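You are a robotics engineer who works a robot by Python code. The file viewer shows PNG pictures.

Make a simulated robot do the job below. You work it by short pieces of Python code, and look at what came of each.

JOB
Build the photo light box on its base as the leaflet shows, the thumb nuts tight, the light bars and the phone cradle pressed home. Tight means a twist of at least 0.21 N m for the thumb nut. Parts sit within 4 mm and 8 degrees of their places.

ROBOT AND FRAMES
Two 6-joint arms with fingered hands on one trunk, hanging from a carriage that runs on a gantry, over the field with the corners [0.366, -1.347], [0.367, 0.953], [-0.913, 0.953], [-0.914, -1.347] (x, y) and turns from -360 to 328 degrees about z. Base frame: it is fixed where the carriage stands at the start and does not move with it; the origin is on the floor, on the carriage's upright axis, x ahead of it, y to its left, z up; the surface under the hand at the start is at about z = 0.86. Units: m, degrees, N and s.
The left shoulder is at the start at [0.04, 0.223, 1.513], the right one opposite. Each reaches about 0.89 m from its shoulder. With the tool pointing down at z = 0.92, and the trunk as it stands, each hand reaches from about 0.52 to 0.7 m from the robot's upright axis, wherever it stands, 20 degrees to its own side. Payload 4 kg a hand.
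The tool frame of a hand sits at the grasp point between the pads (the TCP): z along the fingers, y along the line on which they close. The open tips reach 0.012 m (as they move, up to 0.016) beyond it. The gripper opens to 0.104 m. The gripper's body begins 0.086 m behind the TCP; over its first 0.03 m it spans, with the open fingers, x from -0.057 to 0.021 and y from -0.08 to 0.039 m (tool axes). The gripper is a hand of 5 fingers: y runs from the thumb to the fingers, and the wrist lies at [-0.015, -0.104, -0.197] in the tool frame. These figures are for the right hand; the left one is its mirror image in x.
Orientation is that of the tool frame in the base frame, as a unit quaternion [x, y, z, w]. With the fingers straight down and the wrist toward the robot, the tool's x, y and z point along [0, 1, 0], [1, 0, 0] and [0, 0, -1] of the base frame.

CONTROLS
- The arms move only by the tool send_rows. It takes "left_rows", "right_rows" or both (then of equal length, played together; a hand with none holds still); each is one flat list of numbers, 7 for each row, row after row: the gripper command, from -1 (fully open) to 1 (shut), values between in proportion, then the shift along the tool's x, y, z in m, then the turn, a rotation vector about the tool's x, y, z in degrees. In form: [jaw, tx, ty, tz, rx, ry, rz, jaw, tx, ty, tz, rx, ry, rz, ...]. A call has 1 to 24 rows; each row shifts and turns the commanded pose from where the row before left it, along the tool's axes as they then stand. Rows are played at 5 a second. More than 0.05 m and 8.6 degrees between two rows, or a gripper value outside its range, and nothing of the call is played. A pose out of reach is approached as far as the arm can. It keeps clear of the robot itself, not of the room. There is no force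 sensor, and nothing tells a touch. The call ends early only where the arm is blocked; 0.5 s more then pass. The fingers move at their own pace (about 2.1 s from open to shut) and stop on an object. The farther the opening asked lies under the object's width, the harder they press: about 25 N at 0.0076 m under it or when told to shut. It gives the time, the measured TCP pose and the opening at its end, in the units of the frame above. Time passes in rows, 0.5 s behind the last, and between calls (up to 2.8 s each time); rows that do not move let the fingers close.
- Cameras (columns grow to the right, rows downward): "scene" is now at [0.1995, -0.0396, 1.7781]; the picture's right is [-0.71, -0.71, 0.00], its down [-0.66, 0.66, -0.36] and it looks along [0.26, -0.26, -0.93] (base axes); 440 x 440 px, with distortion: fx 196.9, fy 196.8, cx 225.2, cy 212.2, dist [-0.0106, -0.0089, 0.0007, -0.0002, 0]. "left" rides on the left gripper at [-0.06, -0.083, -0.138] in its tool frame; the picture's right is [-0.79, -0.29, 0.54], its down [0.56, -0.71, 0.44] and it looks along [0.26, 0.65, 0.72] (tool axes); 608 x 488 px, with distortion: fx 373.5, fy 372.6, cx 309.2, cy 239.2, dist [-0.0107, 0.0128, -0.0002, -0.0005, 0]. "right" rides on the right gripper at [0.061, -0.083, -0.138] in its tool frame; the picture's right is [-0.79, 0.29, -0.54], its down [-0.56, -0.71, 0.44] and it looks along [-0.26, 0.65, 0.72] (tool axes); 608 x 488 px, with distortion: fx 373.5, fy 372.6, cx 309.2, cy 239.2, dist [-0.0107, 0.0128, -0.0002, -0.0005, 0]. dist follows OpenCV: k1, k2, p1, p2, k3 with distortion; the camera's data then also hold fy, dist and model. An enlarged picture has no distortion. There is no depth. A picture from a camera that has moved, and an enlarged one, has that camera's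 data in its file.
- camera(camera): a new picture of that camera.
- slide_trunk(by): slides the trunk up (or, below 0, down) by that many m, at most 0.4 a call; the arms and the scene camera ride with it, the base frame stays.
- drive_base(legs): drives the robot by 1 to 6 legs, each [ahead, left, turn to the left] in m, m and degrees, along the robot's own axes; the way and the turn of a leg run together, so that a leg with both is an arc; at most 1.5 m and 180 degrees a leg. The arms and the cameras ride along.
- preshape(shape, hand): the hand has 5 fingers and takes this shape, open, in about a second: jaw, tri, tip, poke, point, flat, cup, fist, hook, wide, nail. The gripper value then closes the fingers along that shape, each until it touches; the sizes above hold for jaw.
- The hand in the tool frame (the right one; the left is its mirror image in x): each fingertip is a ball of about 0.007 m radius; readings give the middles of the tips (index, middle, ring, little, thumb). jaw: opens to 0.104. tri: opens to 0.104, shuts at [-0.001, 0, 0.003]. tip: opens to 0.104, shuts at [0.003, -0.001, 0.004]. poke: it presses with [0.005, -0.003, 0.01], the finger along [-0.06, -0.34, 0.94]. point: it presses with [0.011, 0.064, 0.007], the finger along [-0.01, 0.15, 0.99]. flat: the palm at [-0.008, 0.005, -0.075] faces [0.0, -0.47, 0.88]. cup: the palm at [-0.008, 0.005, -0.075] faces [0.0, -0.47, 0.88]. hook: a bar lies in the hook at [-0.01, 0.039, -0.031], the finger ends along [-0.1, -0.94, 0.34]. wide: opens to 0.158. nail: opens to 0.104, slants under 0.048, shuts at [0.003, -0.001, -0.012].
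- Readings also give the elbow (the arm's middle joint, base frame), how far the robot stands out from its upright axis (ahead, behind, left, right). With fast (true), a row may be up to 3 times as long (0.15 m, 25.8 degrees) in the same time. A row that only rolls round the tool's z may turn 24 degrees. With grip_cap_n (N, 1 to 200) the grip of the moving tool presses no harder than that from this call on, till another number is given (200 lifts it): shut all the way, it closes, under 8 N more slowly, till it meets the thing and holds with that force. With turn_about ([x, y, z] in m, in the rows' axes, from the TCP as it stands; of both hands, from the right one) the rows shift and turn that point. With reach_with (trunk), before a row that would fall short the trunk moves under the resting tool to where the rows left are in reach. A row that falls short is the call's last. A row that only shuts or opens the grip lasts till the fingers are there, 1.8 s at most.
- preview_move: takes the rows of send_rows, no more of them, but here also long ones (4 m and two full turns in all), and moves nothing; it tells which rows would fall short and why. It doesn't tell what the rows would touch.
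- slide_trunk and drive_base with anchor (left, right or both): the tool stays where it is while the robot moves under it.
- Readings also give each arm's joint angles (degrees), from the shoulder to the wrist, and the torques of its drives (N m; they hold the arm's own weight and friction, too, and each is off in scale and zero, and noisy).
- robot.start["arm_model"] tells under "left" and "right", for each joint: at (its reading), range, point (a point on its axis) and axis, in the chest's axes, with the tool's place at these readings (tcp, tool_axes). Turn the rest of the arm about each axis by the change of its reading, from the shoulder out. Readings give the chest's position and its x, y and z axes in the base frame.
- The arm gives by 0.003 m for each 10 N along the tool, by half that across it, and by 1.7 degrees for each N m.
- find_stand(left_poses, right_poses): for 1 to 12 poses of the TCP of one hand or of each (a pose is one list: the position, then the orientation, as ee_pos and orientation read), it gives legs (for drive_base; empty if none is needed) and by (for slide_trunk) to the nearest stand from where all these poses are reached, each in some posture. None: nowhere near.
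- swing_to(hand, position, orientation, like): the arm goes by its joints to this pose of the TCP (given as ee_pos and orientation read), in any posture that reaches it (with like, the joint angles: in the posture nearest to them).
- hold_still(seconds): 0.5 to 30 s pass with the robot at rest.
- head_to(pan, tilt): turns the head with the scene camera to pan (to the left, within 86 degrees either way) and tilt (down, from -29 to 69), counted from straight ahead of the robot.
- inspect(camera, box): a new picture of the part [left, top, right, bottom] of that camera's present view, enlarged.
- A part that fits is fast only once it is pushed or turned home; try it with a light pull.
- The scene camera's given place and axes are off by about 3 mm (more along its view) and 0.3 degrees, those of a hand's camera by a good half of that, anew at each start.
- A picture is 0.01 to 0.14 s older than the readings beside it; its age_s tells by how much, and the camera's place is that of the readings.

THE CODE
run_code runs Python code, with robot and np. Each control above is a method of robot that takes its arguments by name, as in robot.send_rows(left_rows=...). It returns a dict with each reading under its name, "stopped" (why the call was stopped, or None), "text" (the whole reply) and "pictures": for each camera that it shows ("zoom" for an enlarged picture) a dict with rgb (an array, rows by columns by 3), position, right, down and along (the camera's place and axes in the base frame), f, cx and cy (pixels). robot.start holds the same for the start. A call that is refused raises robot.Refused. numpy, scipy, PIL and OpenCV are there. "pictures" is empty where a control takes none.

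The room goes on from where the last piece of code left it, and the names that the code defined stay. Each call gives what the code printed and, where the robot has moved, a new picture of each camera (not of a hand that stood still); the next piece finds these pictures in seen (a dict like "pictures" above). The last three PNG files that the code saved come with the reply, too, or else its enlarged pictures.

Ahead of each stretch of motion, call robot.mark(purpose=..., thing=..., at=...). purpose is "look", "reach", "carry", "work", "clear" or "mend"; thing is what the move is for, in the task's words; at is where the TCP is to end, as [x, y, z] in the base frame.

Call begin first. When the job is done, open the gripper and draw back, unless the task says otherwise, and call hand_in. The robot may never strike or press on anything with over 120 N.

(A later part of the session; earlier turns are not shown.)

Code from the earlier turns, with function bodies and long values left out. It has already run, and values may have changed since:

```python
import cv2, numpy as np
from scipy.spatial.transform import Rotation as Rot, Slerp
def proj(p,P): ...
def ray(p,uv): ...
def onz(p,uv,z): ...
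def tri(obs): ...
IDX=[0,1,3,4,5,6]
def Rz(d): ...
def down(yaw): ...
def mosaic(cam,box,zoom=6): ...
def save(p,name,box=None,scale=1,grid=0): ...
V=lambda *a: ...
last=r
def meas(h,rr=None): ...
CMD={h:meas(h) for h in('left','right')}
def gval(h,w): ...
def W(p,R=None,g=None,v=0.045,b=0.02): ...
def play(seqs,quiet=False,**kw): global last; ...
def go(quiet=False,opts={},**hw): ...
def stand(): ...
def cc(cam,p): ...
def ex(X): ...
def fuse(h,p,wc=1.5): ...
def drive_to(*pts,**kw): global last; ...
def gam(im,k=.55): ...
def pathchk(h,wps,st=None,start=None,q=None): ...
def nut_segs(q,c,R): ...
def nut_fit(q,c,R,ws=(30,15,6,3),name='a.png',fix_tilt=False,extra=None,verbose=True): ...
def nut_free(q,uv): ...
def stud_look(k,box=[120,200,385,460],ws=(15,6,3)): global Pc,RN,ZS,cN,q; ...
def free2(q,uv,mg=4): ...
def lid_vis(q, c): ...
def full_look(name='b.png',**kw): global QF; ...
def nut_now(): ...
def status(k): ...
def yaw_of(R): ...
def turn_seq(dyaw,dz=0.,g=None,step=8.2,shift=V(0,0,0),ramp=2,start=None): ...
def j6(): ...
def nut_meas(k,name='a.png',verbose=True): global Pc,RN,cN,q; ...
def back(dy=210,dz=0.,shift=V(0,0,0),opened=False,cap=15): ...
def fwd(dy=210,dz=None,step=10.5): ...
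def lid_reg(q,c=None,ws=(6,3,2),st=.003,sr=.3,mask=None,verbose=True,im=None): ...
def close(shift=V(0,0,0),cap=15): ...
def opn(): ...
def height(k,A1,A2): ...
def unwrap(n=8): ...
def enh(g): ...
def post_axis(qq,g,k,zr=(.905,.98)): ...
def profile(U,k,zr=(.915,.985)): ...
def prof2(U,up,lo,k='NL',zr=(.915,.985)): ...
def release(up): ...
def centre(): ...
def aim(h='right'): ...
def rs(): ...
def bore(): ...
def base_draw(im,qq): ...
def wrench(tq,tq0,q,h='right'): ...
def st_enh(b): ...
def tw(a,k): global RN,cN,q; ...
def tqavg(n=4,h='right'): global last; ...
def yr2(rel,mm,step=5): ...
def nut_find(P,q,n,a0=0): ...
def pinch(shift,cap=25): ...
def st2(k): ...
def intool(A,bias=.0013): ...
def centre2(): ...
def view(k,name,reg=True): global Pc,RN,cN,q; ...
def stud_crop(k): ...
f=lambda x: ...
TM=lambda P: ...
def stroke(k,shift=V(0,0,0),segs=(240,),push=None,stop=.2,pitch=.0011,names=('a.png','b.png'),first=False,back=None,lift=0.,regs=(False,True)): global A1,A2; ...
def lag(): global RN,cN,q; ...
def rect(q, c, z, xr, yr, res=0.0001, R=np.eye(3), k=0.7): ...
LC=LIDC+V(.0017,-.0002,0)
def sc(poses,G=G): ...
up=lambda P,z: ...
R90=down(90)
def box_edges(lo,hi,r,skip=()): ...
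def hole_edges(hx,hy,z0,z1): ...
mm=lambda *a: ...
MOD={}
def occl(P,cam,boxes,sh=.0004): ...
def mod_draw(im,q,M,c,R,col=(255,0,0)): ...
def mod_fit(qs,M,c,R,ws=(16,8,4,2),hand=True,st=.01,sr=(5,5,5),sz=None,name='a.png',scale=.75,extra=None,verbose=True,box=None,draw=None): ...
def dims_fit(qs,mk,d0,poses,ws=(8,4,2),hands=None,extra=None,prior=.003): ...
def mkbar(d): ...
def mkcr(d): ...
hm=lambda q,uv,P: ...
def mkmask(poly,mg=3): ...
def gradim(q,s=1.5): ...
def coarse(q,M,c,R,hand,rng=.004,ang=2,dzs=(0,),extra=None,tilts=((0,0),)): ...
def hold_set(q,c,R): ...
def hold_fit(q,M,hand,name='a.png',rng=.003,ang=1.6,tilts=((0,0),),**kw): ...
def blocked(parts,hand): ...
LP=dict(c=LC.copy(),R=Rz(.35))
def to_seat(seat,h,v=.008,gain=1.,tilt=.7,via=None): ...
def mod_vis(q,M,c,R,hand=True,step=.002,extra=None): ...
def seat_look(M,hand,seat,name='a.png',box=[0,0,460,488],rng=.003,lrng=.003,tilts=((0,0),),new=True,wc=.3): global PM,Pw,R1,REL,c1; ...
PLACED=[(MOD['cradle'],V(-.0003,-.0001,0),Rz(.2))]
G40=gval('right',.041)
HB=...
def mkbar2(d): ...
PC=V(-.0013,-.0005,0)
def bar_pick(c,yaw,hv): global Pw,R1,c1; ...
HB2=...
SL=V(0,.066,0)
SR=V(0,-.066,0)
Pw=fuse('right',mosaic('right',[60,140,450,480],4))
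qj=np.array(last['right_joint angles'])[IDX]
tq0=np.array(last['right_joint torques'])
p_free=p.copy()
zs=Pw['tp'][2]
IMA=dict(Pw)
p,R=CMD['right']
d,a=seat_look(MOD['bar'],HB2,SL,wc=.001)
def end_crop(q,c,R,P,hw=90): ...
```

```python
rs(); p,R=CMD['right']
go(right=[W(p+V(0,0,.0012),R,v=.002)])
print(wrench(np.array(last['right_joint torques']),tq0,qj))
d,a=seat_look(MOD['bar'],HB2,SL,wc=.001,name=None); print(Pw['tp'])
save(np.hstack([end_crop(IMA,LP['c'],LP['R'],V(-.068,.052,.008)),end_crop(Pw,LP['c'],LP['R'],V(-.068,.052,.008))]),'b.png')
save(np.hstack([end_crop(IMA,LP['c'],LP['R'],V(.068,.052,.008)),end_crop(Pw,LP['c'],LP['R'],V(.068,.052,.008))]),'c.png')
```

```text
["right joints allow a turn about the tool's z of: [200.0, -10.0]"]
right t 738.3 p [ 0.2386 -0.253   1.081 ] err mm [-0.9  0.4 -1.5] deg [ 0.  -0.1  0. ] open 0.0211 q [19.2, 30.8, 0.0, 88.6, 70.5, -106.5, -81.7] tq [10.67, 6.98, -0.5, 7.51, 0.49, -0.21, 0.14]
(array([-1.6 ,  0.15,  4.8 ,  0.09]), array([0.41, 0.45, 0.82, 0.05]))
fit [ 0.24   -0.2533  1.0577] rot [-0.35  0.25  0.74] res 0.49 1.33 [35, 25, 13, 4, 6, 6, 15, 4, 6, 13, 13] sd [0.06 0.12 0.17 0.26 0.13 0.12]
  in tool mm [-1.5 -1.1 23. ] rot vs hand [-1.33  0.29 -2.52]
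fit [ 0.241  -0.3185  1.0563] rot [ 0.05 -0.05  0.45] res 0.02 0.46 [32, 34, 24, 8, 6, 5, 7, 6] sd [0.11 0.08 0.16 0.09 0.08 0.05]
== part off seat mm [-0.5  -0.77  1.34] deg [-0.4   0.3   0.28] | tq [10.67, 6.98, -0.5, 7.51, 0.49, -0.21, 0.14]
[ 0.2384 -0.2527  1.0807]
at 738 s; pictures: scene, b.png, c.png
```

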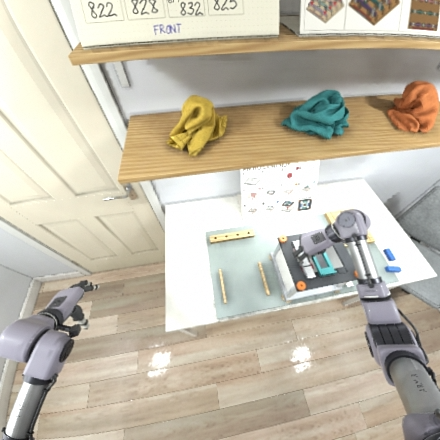

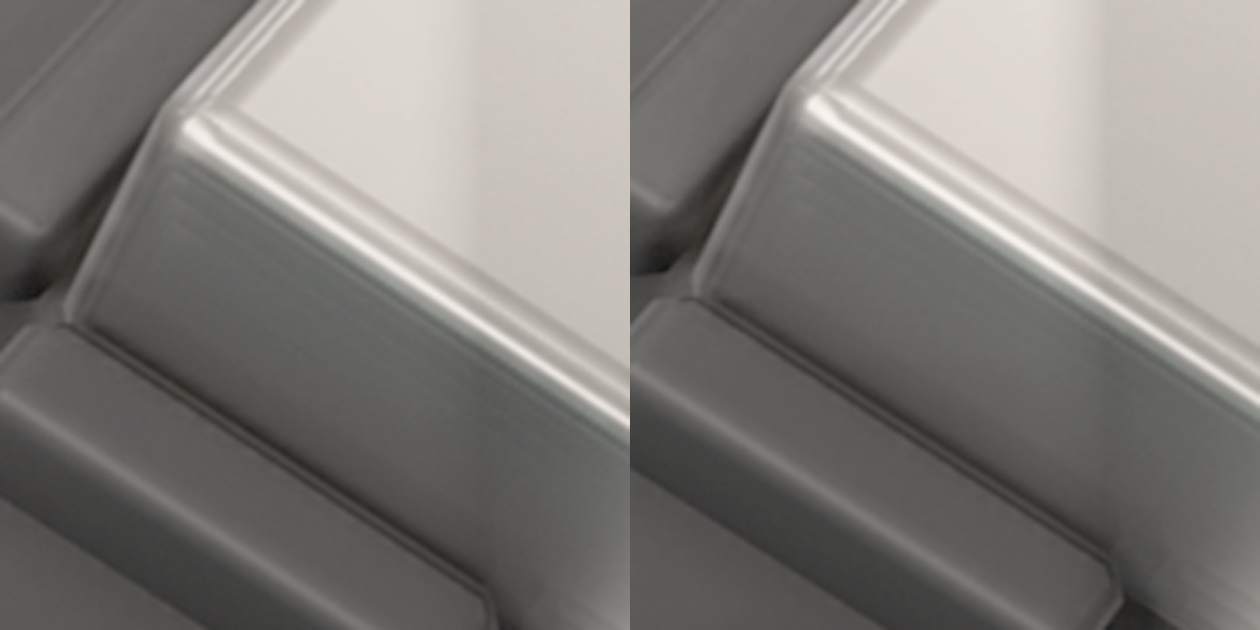

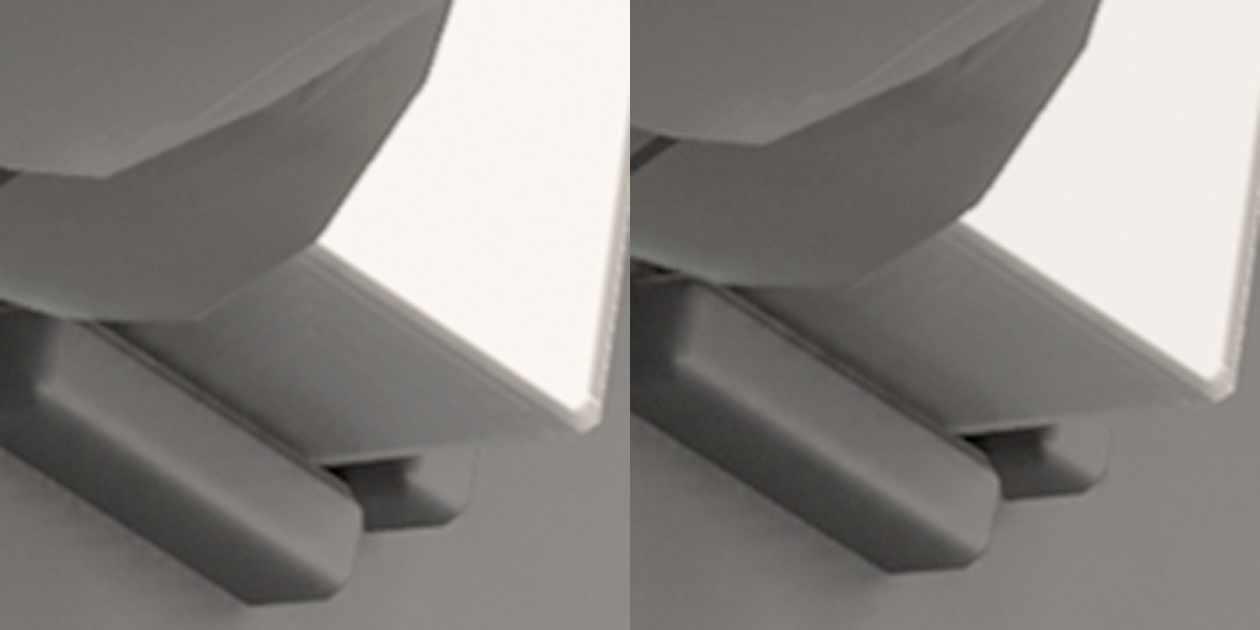

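```python
PLACED.append((MOD['bar'],SL,np.eye(3)))
rs(); p,R=CMD['right']
robot.mark(purpose='clear',thing='light bar',at=[float(p[0]),float(p[1]),1.10])
p2=V(p[0]+.0005,p[1]-.0005,1.0785)
play({'right':[((p+p2)/2,R,1.),(p2,R,1.),(p2,R,gval('right',.028)),(p2+V(0,0,.001),R,gval('right',.037)),(p2+V(0,0,.002),R,gval('right',.038))]}); print(np.array(last['right_fingertips'])[[0,1,4]])
assert last['right_opening']>.033
B1=V(.2137,-.4987,.8728); Pk=V(B1[0],B1[1],.8945)-R90@PC
p=CMD['right'][0]
go(right=[W(p+V(0,0,.018),R,v=.012,b=.008),W((Pk[0]+.008,p[1]-.006,1.105),down(91.5),G40)])
Pv=fuse('right',mosaic('right',[0,0,460,488],4)); hm=blocked([(m,LC+Rz(.4)@c,Rz(.4)) for m,c,R_ in PLACED],HB)
c,R_=coarse(Pv,MOD['lid'],V(LC[0],LC[1],1.0556),Rz(.4),hm,dzs=(-.001,0,.001),ang=.4)
cl,Rl=mod_fit(Pv,MOD['lid'],c,R_,hand=hm,ws=(8,6,4,2),sr=(.3,.3,1),name=None)
cc_,Rc_=mod_fit(Pv,MOD['bar'],cl+Rl@SL,Rl,hand=HB,ws=(6,4,2),extra=lambda P:(P[:,2]>1.062)|(np.abs(P[:,0]-LC[0])<.052)); print((Rl.T@(cc_-cl)-SL)*1000,Rot.from_matrix(Rl.T@Rc_).as_rotvec(degrees=True))
robot.mark(purpose='reach',thing='light bar',at=[float(x) for x in Pk])
drive_to(stand()[:2]+V(0,Pk[1]-.03-CMD['right'][0][1])); rs()
Ms=cc('scene',mosaic('scene',[245,225,345,310],6)); save(gam(Ms['rgb'],1.),'b.png',scale=1.8)
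Pw=fuse('right',mosaic('right',[60,100,450,480],4)); save(gam(Pw['rgb'],.8),'c.png',scale=.75)
```

```text
["right joints allow a turn about the tool's z of: [200.0, -10.0]"]
right t 740.2 p [ 0.2393 -0.2546  1.08  ] err mm [-0.7 -0.7 -0.5] deg [-0.1 -0.1  0.1] open 0.0383 q [19.3, 30.8, 0.0, 88.3, 70.3, -106.5, -82.0] tq [9.45, 6.64, -0.58, 5.59, 0.09, 0.09, 0.05]
[[ 0.0076  0.0264  0.0047]
 [-0.0101  0.0257  0.0036]
 [-0.0009 -0.0269  0.0032]]
["right joints allow a turn about the tool's z of: [190.0, -10.0]"]
right t 741.5 p [ 0.2205 -0.2597  1.1061] err mm [0.1 0.2 1.1] deg [ 0.  -0.2 -0. ] open 0.0403 q [14.8, 36.4, 0.0, 97.2, 76.2, -104.4, -75.0] tq [8.62, 6.45, -0.04, 5.39, -0.09, 0.17, 0.03]
fit [ 0.2424 -0.319   1.0563] rot [-0.05  0.07  0.45] res 0.02 0.25 [27, 49, 24, 8, 3, 3, 7] sd [0.08 0.16 0.24 0.12 0.1  0.07]
fit [ 0.2417 -0.2536  1.0571] rot [-0.58 -0.01  0.44] res 0.42 0.73 [18, 25, 3, 4, 12, 10, 7, 13, 13] sd [0.15 0.2  0.3  0.36 0.19 0.18]
[-0.1427 -0.5718  0.8896] [-0.5307 -0.0746 -0.0131]
stand [-0.2181 -0.1666 -0.0172  1.5122]
left [0.1971 0.2363 1.0999]
right [ 0.2202 -0.5309  1.1047]
at 744 s; pictures: scene, right, left, a.png, b.png, c.png
```

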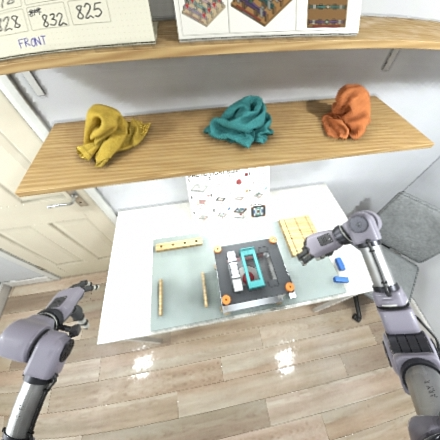

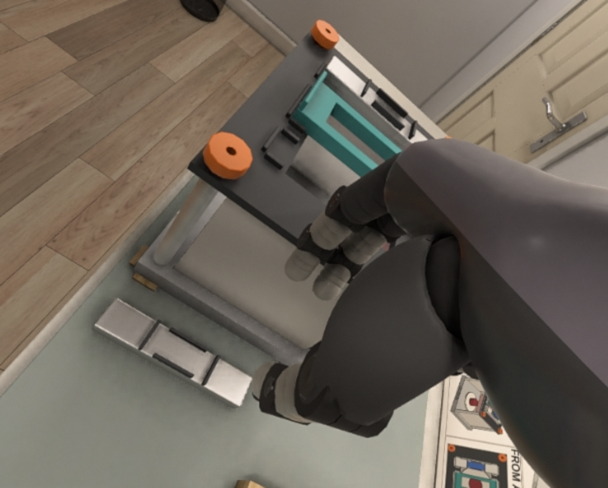

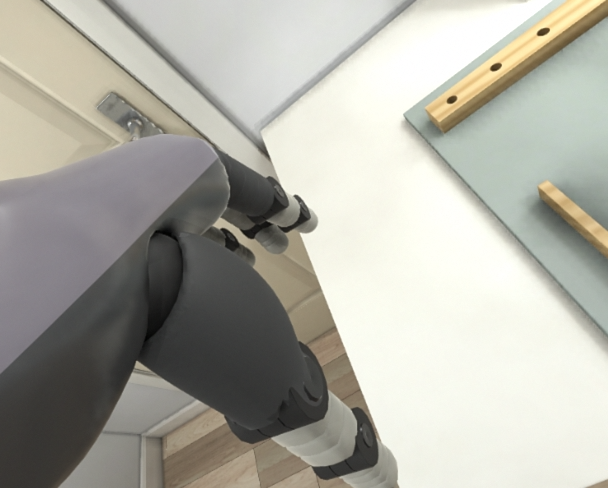

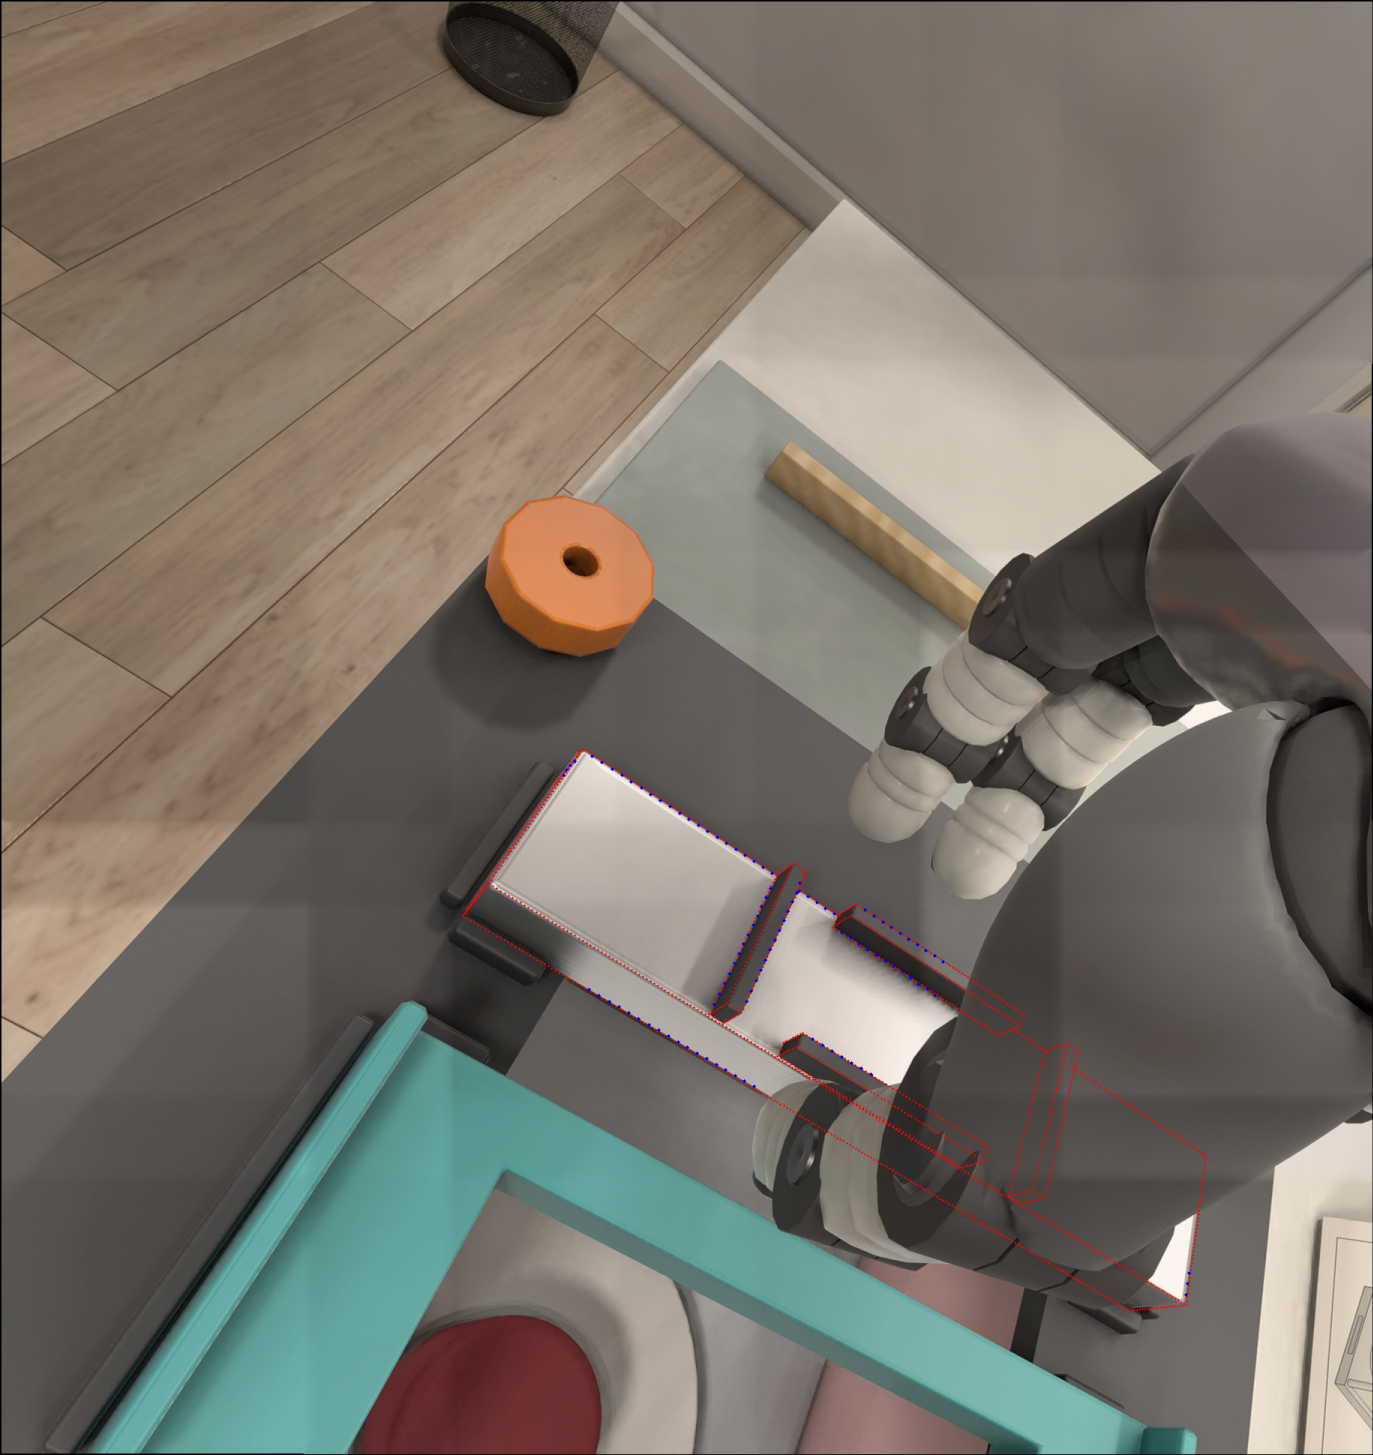

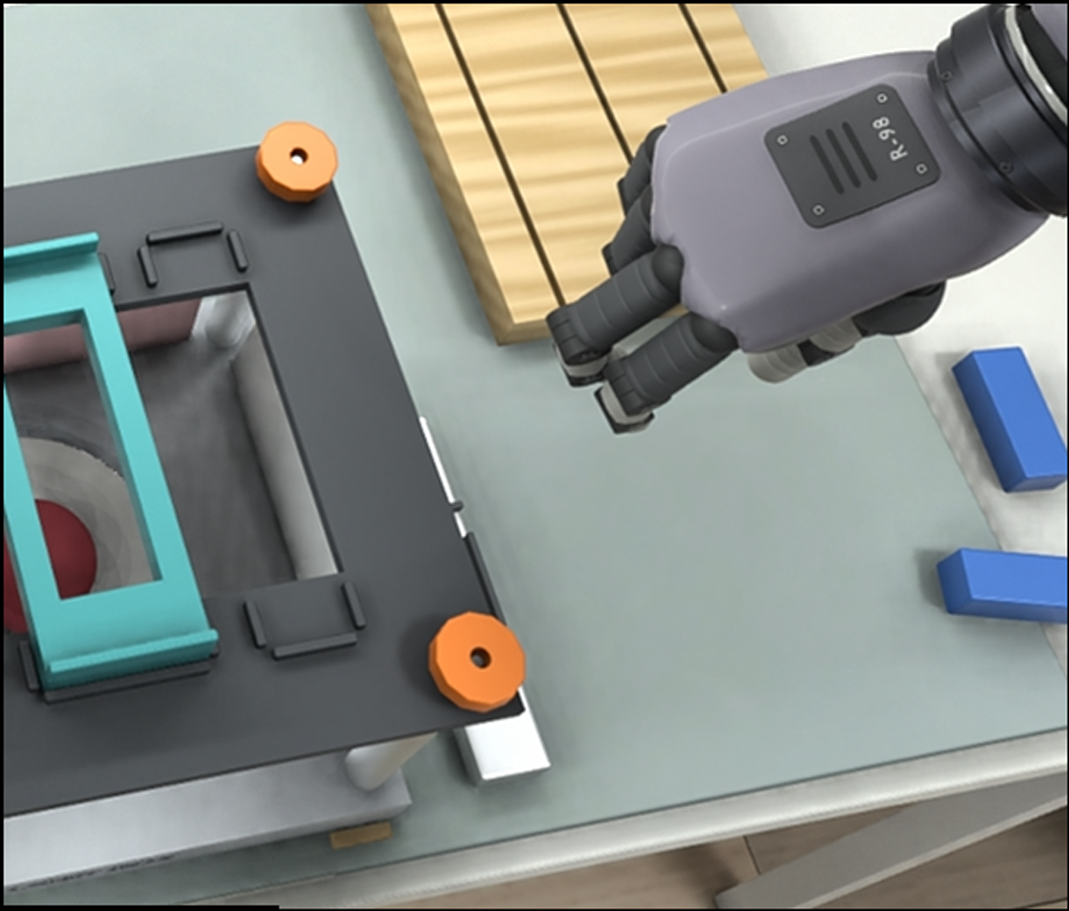

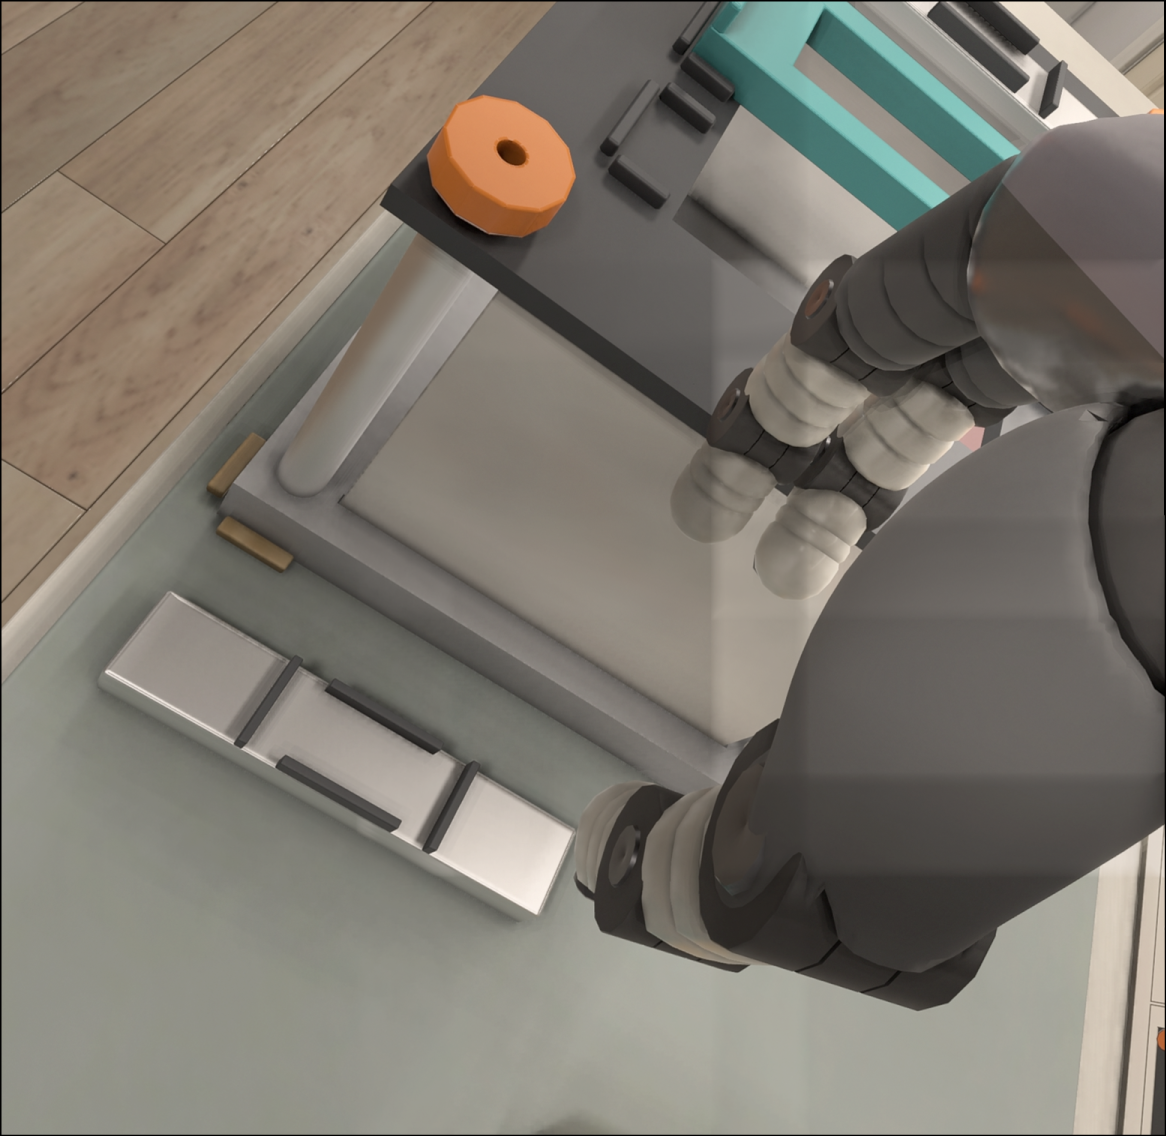

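```python
def inT(q,uv,xt):
    d=Pw['tR'].T@ray(q,np.array(uv,float)); o=Pw['tR'].T@(q['position']-Pw['tp']); t=(xt-o[0])/d[0]; return ((o+t*d)*1000).round(1)
for n,uv in(('PIP screw',(817,295)),('DIP screw',(729,405))):
    print(n,[inT(Pw,V(*uv)/.75,x) for x in(.015,.017,.019)])
print('tip',inT(Pw,V(715,497)/.75,.0076),np.array(last['right_fingertips'])[0]*1000)
for n,uv,x in(('idx PIP',(630,388),.009),('mid PIP',(573,335),-.0105),('idx DIP',(625,410),.008),('mid DIP',(580,362),-.0103),('mid MCP',(668,262),-.011)):
    print(n,inT(Ms,V(*uv)/1.8,x))
for n,a_,b_ in(('PIP',(850,322),(630,388)),('DIP',(757,430),(625,410))):
    X,e=tri([(Pw,V(*a_)/.75),(Ms,V(*b_)/1.8)]); print(n,(Pw['tR'].T@(X-Pw['tp'])*1000).round(1),np.round(e,4))
# panel foot and near edge
print('foot',onz(Pw,V(346,500)/.75,.8982),onz(Pw,V(722,742)/.75,.8982),'base edge',onz(Pw,V(500,640)/.75,.8982))
Pf=onz(Pw,V(346,498)/.75,.8982); d=ray(Pw,V(497,292)/.75); t=(Pf[0]-Pw['position'][0])/d[0]; print('panel near edge high',Pw['position']+t*d)
c1,R1=coarse(Pw,MOD['bar'],B1,np.eye(3),HB,ang=.8); c1,R1=mod_fit(Pw,MOD['bar'],c1,R1,hand=HB,ws=(6,4,2),sr=(.2,.2,2),sz=.0005,name=None)
save(gam(Ms['rgb'],.7)[150:260,280:400],'a.png',scale=8)
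```

```text
PIP screw [array([ 15. ,  49.5, -26.6]), array([ 17. ,  43.6, -31.7]), array([ 19. ,  37.6, -36.8])]
DIP screw [array([15. , 36.8, -7.5]), array([ 17. ,  31.4, -13.4]), array([ 19. ,  26. , -19.4])]
tip [ 7.6 27.3  2.7] [ 7.7 28.4  3.8]
idx PIP [  9.   38.2 -25.7]
mid PIP [-10.5  51.3 -30.3]
idx DIP [ 8.  29.7  1.8]
mid DIP [-10.3  39.   -0.7]
mid MCP [-11.   36.2 -81.1]
PIP [ 11.   41.7 -33. ] [0.0001 0.0001]
DIP [10.1 34.6 -8.7] [0.0008 0.0008]
foot [ 0.165  -0.4339  0.8982] [ 0.3223 -0.4342  0.8982] base edge [ 0.2325 -0.4467  0.8982]
panel near edge high [ 0.1646 -0.3445  0.9231]
fit [ 0.2133 -0.4987  0.8728] rot [ 1.22 -0.06  0.08] res 0.41 0.94 [73, 48, 13, 4, 6, 6, 18, 18, 18, 18, 13, 13, 13, 13] sd [0.1  0.13 0.34 0.44 0.27 0.1 ]
at 744 s; pictures: a.png
```

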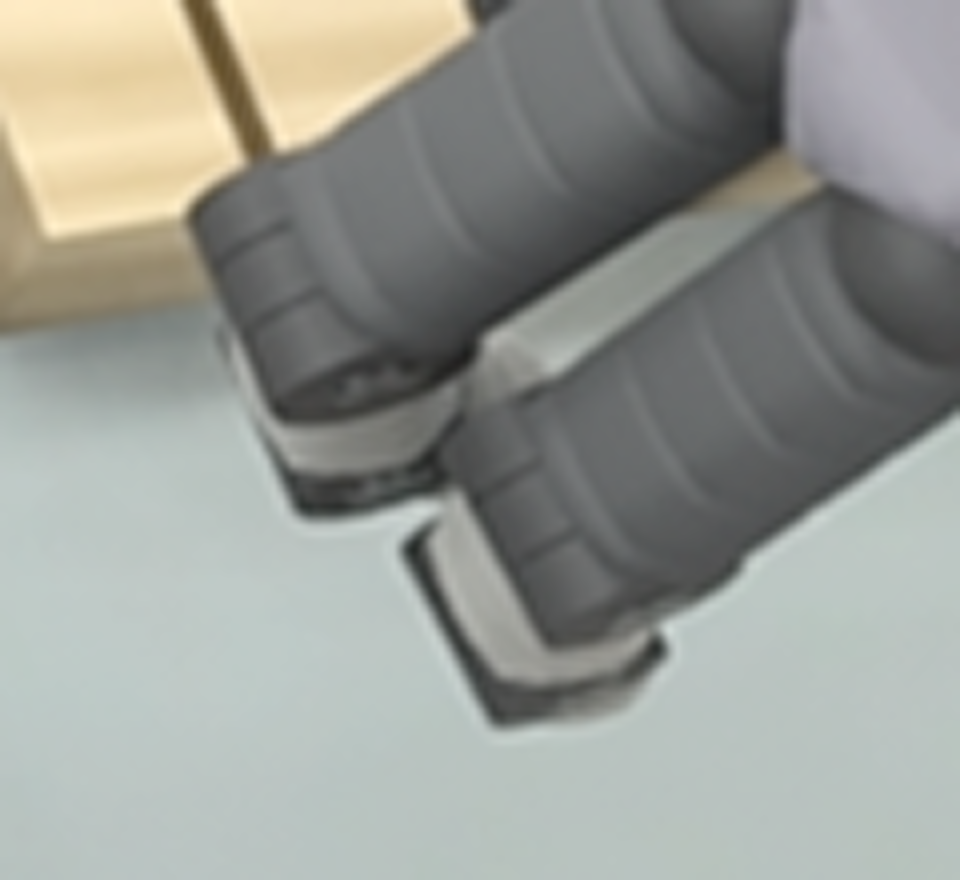

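```python
G39=gval('right',.040)
Pk=V(.2135,-.4987,.895)-R90@PC
wps=[W(V(Pk[0],-.523,.945),down(91.3),G39,b=.015),W(Pk+V(0,-.0035,.019),None,G39,v=.015)]
r=pathchk('right',wps); print(r); assert r[2]>.3
tq0=np.array(last['right_joint torques'])
go(right=wps)
Pw=fuse('right',mosaic('right',[60,100,450,480],4))
c1,R1=coarse(Pw,MOD['bar'],B1,np.eye(3),HB,ang=.8); c1,R1=mod_fit(Pw,MOD['bar'],c1,R1,hand=HB,ws=(6,4,2),sr=(.1,.1,2),sz=.0003)
e=Pw['tp']+Pw['tR']@PC-c1; print('pinch centre off',e*1000,Rot.from_matrix(Pw['tR']@R90.T).as_rotvec(degrees=True))
```

```text
(9, ((0.018, 'palm', 'box'), array([ 0.212, -0.502,  0.914])), 0.73)
["right joints allow a turn about the tool's z of: [260.0, -70.0]"]
right t 746.3 p [ 0.2128 -0.5018  0.9139] err mm [ 0.6 -0.1 -0.1] deg [ 0.1 -0.2  0.2] open 0.0403 q [16.3, 19.7, 0.0, 66.1, 55.4, -90.5, -101.4] tq [8.82, 4.78, -0.3, 6.53, -0.13, -0.22, 0.02]
fit [ 0.2136 -0.4996  0.8729] rot [-0.01 -0.   -0.  ] res 0.24 0.55 [37, 26, 13, 6, 18, 18, 10, 15, 13, 13] sd [0.05 0.12 0.21 0.1  0.1  0.08]
pinch centre off [-0.0481 -2.1309 41.1084] [ 0.0325 -0.1082  1.4134]
at 746 s; pictures: scene, right, a.png
```

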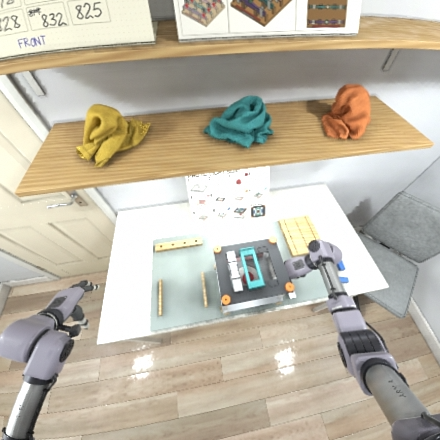

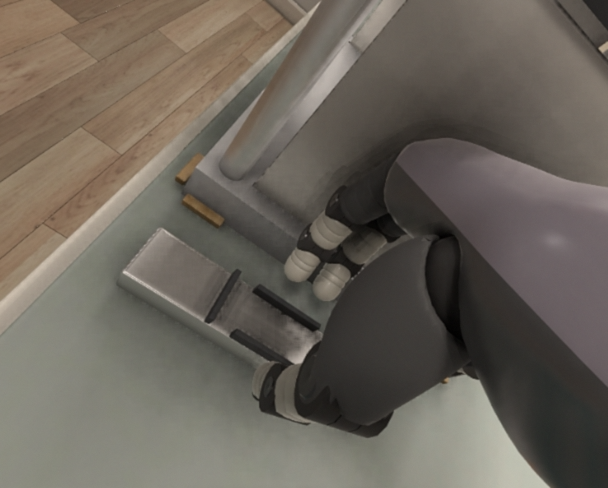

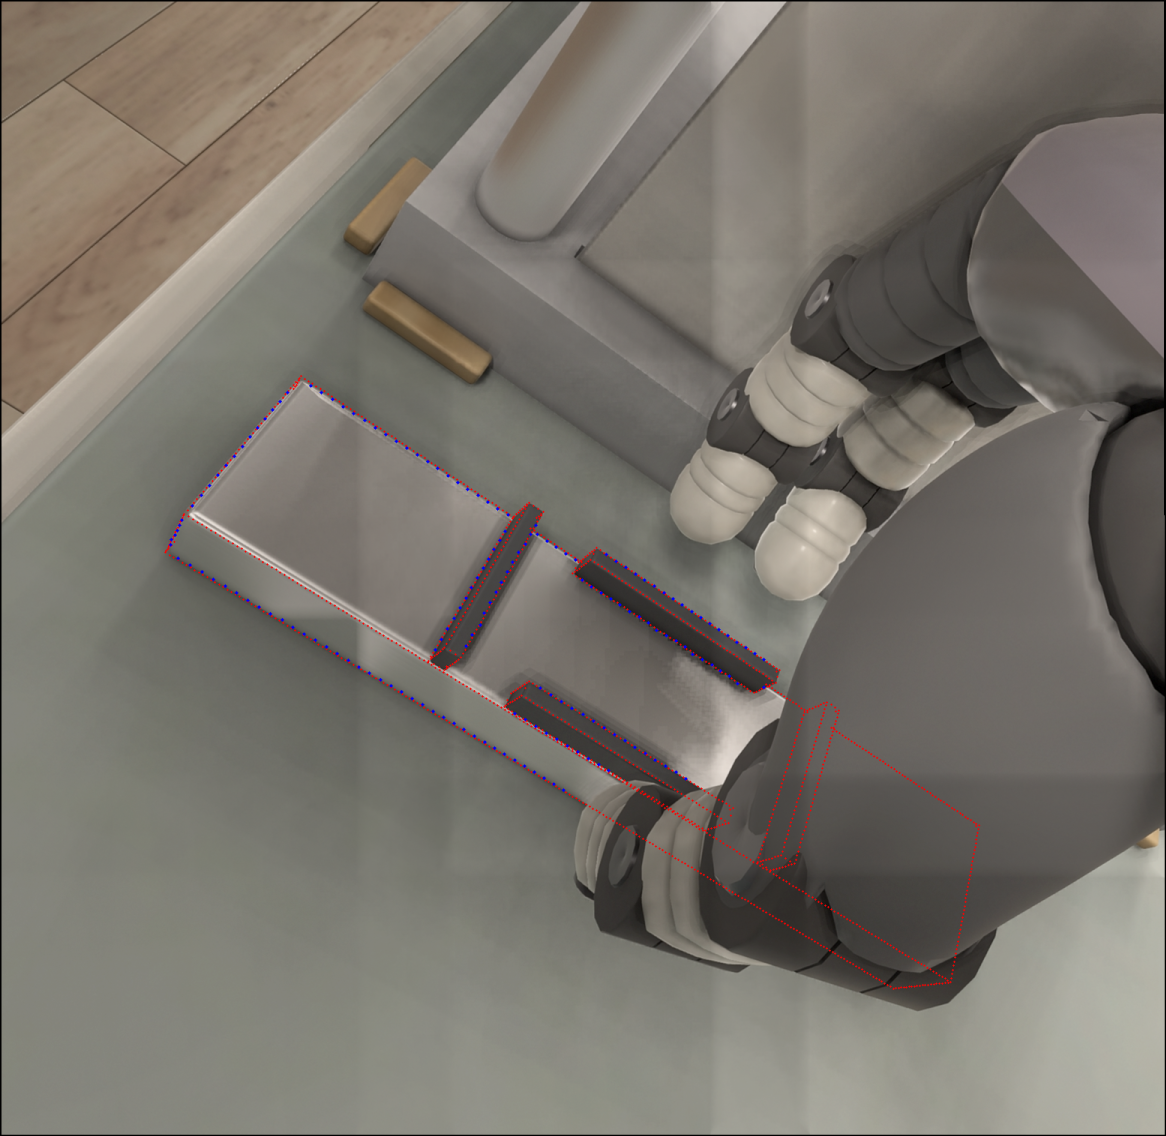

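```python
p,R=CMD['right']
go(right=[W(p+V(0,-.0003,-.0186),R,G39,v=.01)])
err=meas('right')[0]-CMD['right'][0]; assert err[2]<.0022
p,R=CMD['right']; sh=V(0,.0018,0)
play({'right':[(p,R,gval('right',.036)),(p+sh*.5,R,gval('right',.032)),(p+sh,R,gval('right',.03)),(p+sh,R,1.),(p+sh,R,1.)]},grip_cap_n=25); print(np.array(last['right_fingertips'])[[0,1,4]])
Pw=fuse('right',mosaic('right',[60,140,450,480],4)); hold_set(Pw,c1,R1); c1,R1=hold_fit(Pw,MOD['bar'],HB2)
```

```text
["right joints allow a turn about the tool's z of: [260.0, -60.0]"]
right t 747.4 p [ 0.2113 -0.5013  0.8948] err mm [-0.9  0.7 -0.6] deg [ 0.1 -0.1  0.2] open 0.0403 q [18.0, 18.8, 0.0, 60.2, 54.4, -88.2, -104.9] tq [9.52, 4.22, -0.42, 5.79, -0.09, -0.18, -0.02]
["right joints allow a turn about the tool's z of: [260.0, -50.0]"]
right t 749.4 p [ 0.212  -0.5004  0.8951] err mm [-0.2 -0.2 -0.3] deg [ 0.1 -0.1  0.2] open 0.0252 q [18.0, 18.6, 0.0, 60.3, 54.3, -88.2, -104.7] tq [9.34, 4.66, -0.51, 6.35, -0.03, -0.2, 0.05]
[[ 0.0075  0.0206  0.0031]
 [-0.0105  0.0209  0.0035]
 [-0.0004 -0.0188  0.0019]]
fit [ 0.2137 -0.4997  0.8732] rot [-0.51 -0.    0.08] res 0.25 0.75 [33, 25, 13, 3, 6, 5, 15, 5, 7, 13, 13] sd [0.07 0.1  0.2  0.25 0.2  0.08]
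  in tool mm [-1.7  0.6 22.4] rot vs hand [-0.57  0.03 -1.34]
at 749 s; pictures: scene, right, a.png
```

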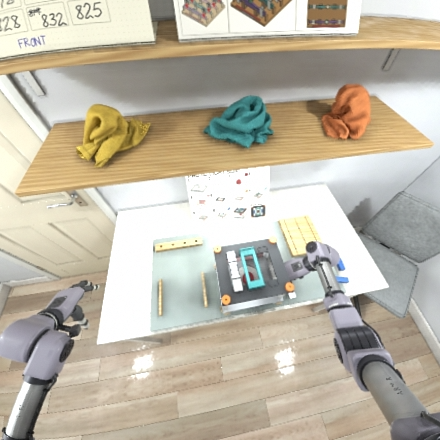

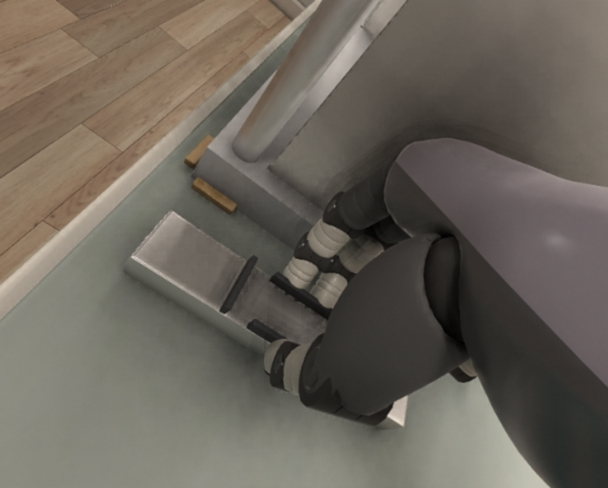

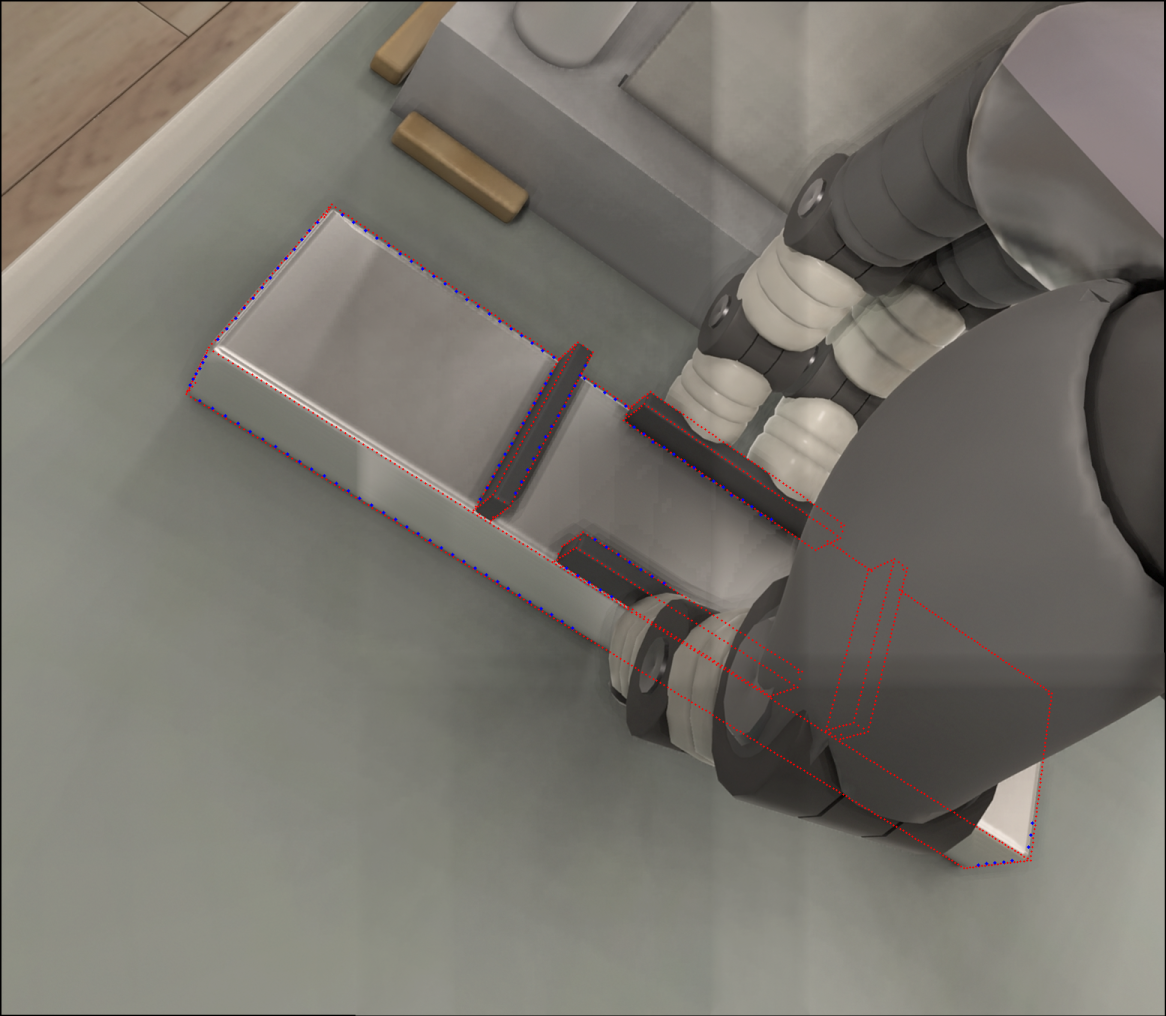

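```python
tg=LC+Rz(.4)@SR
robot.mark(purpose='carry',thing='light bar',at=[float(tg[0]),float(tg[1]),1.078])
rs(); p,R=CMD['right']
wps=[W(p+V(0,-.002,.012),R,v=.01,b=.006),W(V(p[0]+.003,-.524,.94),R,v=.025,b=.02),W((tg[0]-.0013,-.526,1.107),down(92.5))]
r=pathchk('right',wps); print(r); assert r[2]>.25
go(right=wps)
Pw=fuse('right',mosaic('right',[60,140,450,480],4)); c1,R1=hold_fit(Pw,MOD['bar'],HB2,tilts=((0,0),(0,2),(0,-2),(2,0),(-2,0)),name=None)
assert c1[2]>1.08 and np.abs(Rot.from_matrix(R1).as_rotvec(degrees=True)).max()<3
drive_to(stand()[:2]+V(0,tg[1]-c1[1]+.001)); rs()
d,a=seat_look(MOD['bar'],HB2,SR,wc=1.)
```

```text
(9, ((0.017, 'palm', 'box'), array([ 0.213, -0.501,  0.903])), 0.48)
["right joints allow a turn about the tool's z of: [200.0, -10.0]"]
right t 751.6 p [ 0.2407 -0.5252  1.1066] err mm [-1.1  0.8 -0.4] deg [ 0.1 -0.1 -0.1] open 0.0252 q [19.8, 32.4, 0.0, 92.4, 72.2, -107.8, -77.4] tq [9.53, 6.01, -0.26, 5.93, 0.08, 0.15, 0.01]
fit [ 0.2432 -0.5253  1.084 ] rot [-1.02  0.11  1.21] res 0.24 0.83 [33, 25, 13, 3, 6, 5, 15, 4, 6, 13, 13] sd [0.07 0.1  0.19 0.27 0.16 0.08]
  in tool mm [-1.9  0.5 22.6] rot vs hand [-1.07  0.19 -1.28]
stand [-0.2187 -0.0243 -0.0172  1.5131]
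left [0.1968 0.3763 1.0994]
right [ 0.2405 -0.3848  1.1063]
fit [ 0.2422 -0.385   1.0845] rot [-0.85  0.58  0.37] res 0.45 1.26 [34, 25, 13, 3, 6, 6, 15, 5, 7, 13, 13] sd [0.06 0.11 0.17 0.26 0.15 0.08]
  in tool mm [-1.2  0.1 22.1] rot vs hand [-1.05  0.67 -2.12]
fit [ 0.2421 -0.3183  1.0558] rot [0.23 0.05 0.34] res 0.23 0.56 [48, 48, 49, 99, 13, 40, 9, 6, 5, 7, 7] sd [0.05 0.03 0.07 0.04 0.08 0.02]
== part off seat mm [-0.3  -0.62 28.95] deg [-1.08  0.54  0.02] | tq [9.6, 6.44, -0.17, 5.91, 0.04, 0.3, 0.0]
at 753 s; pictures: scene, right, left, a.png
```

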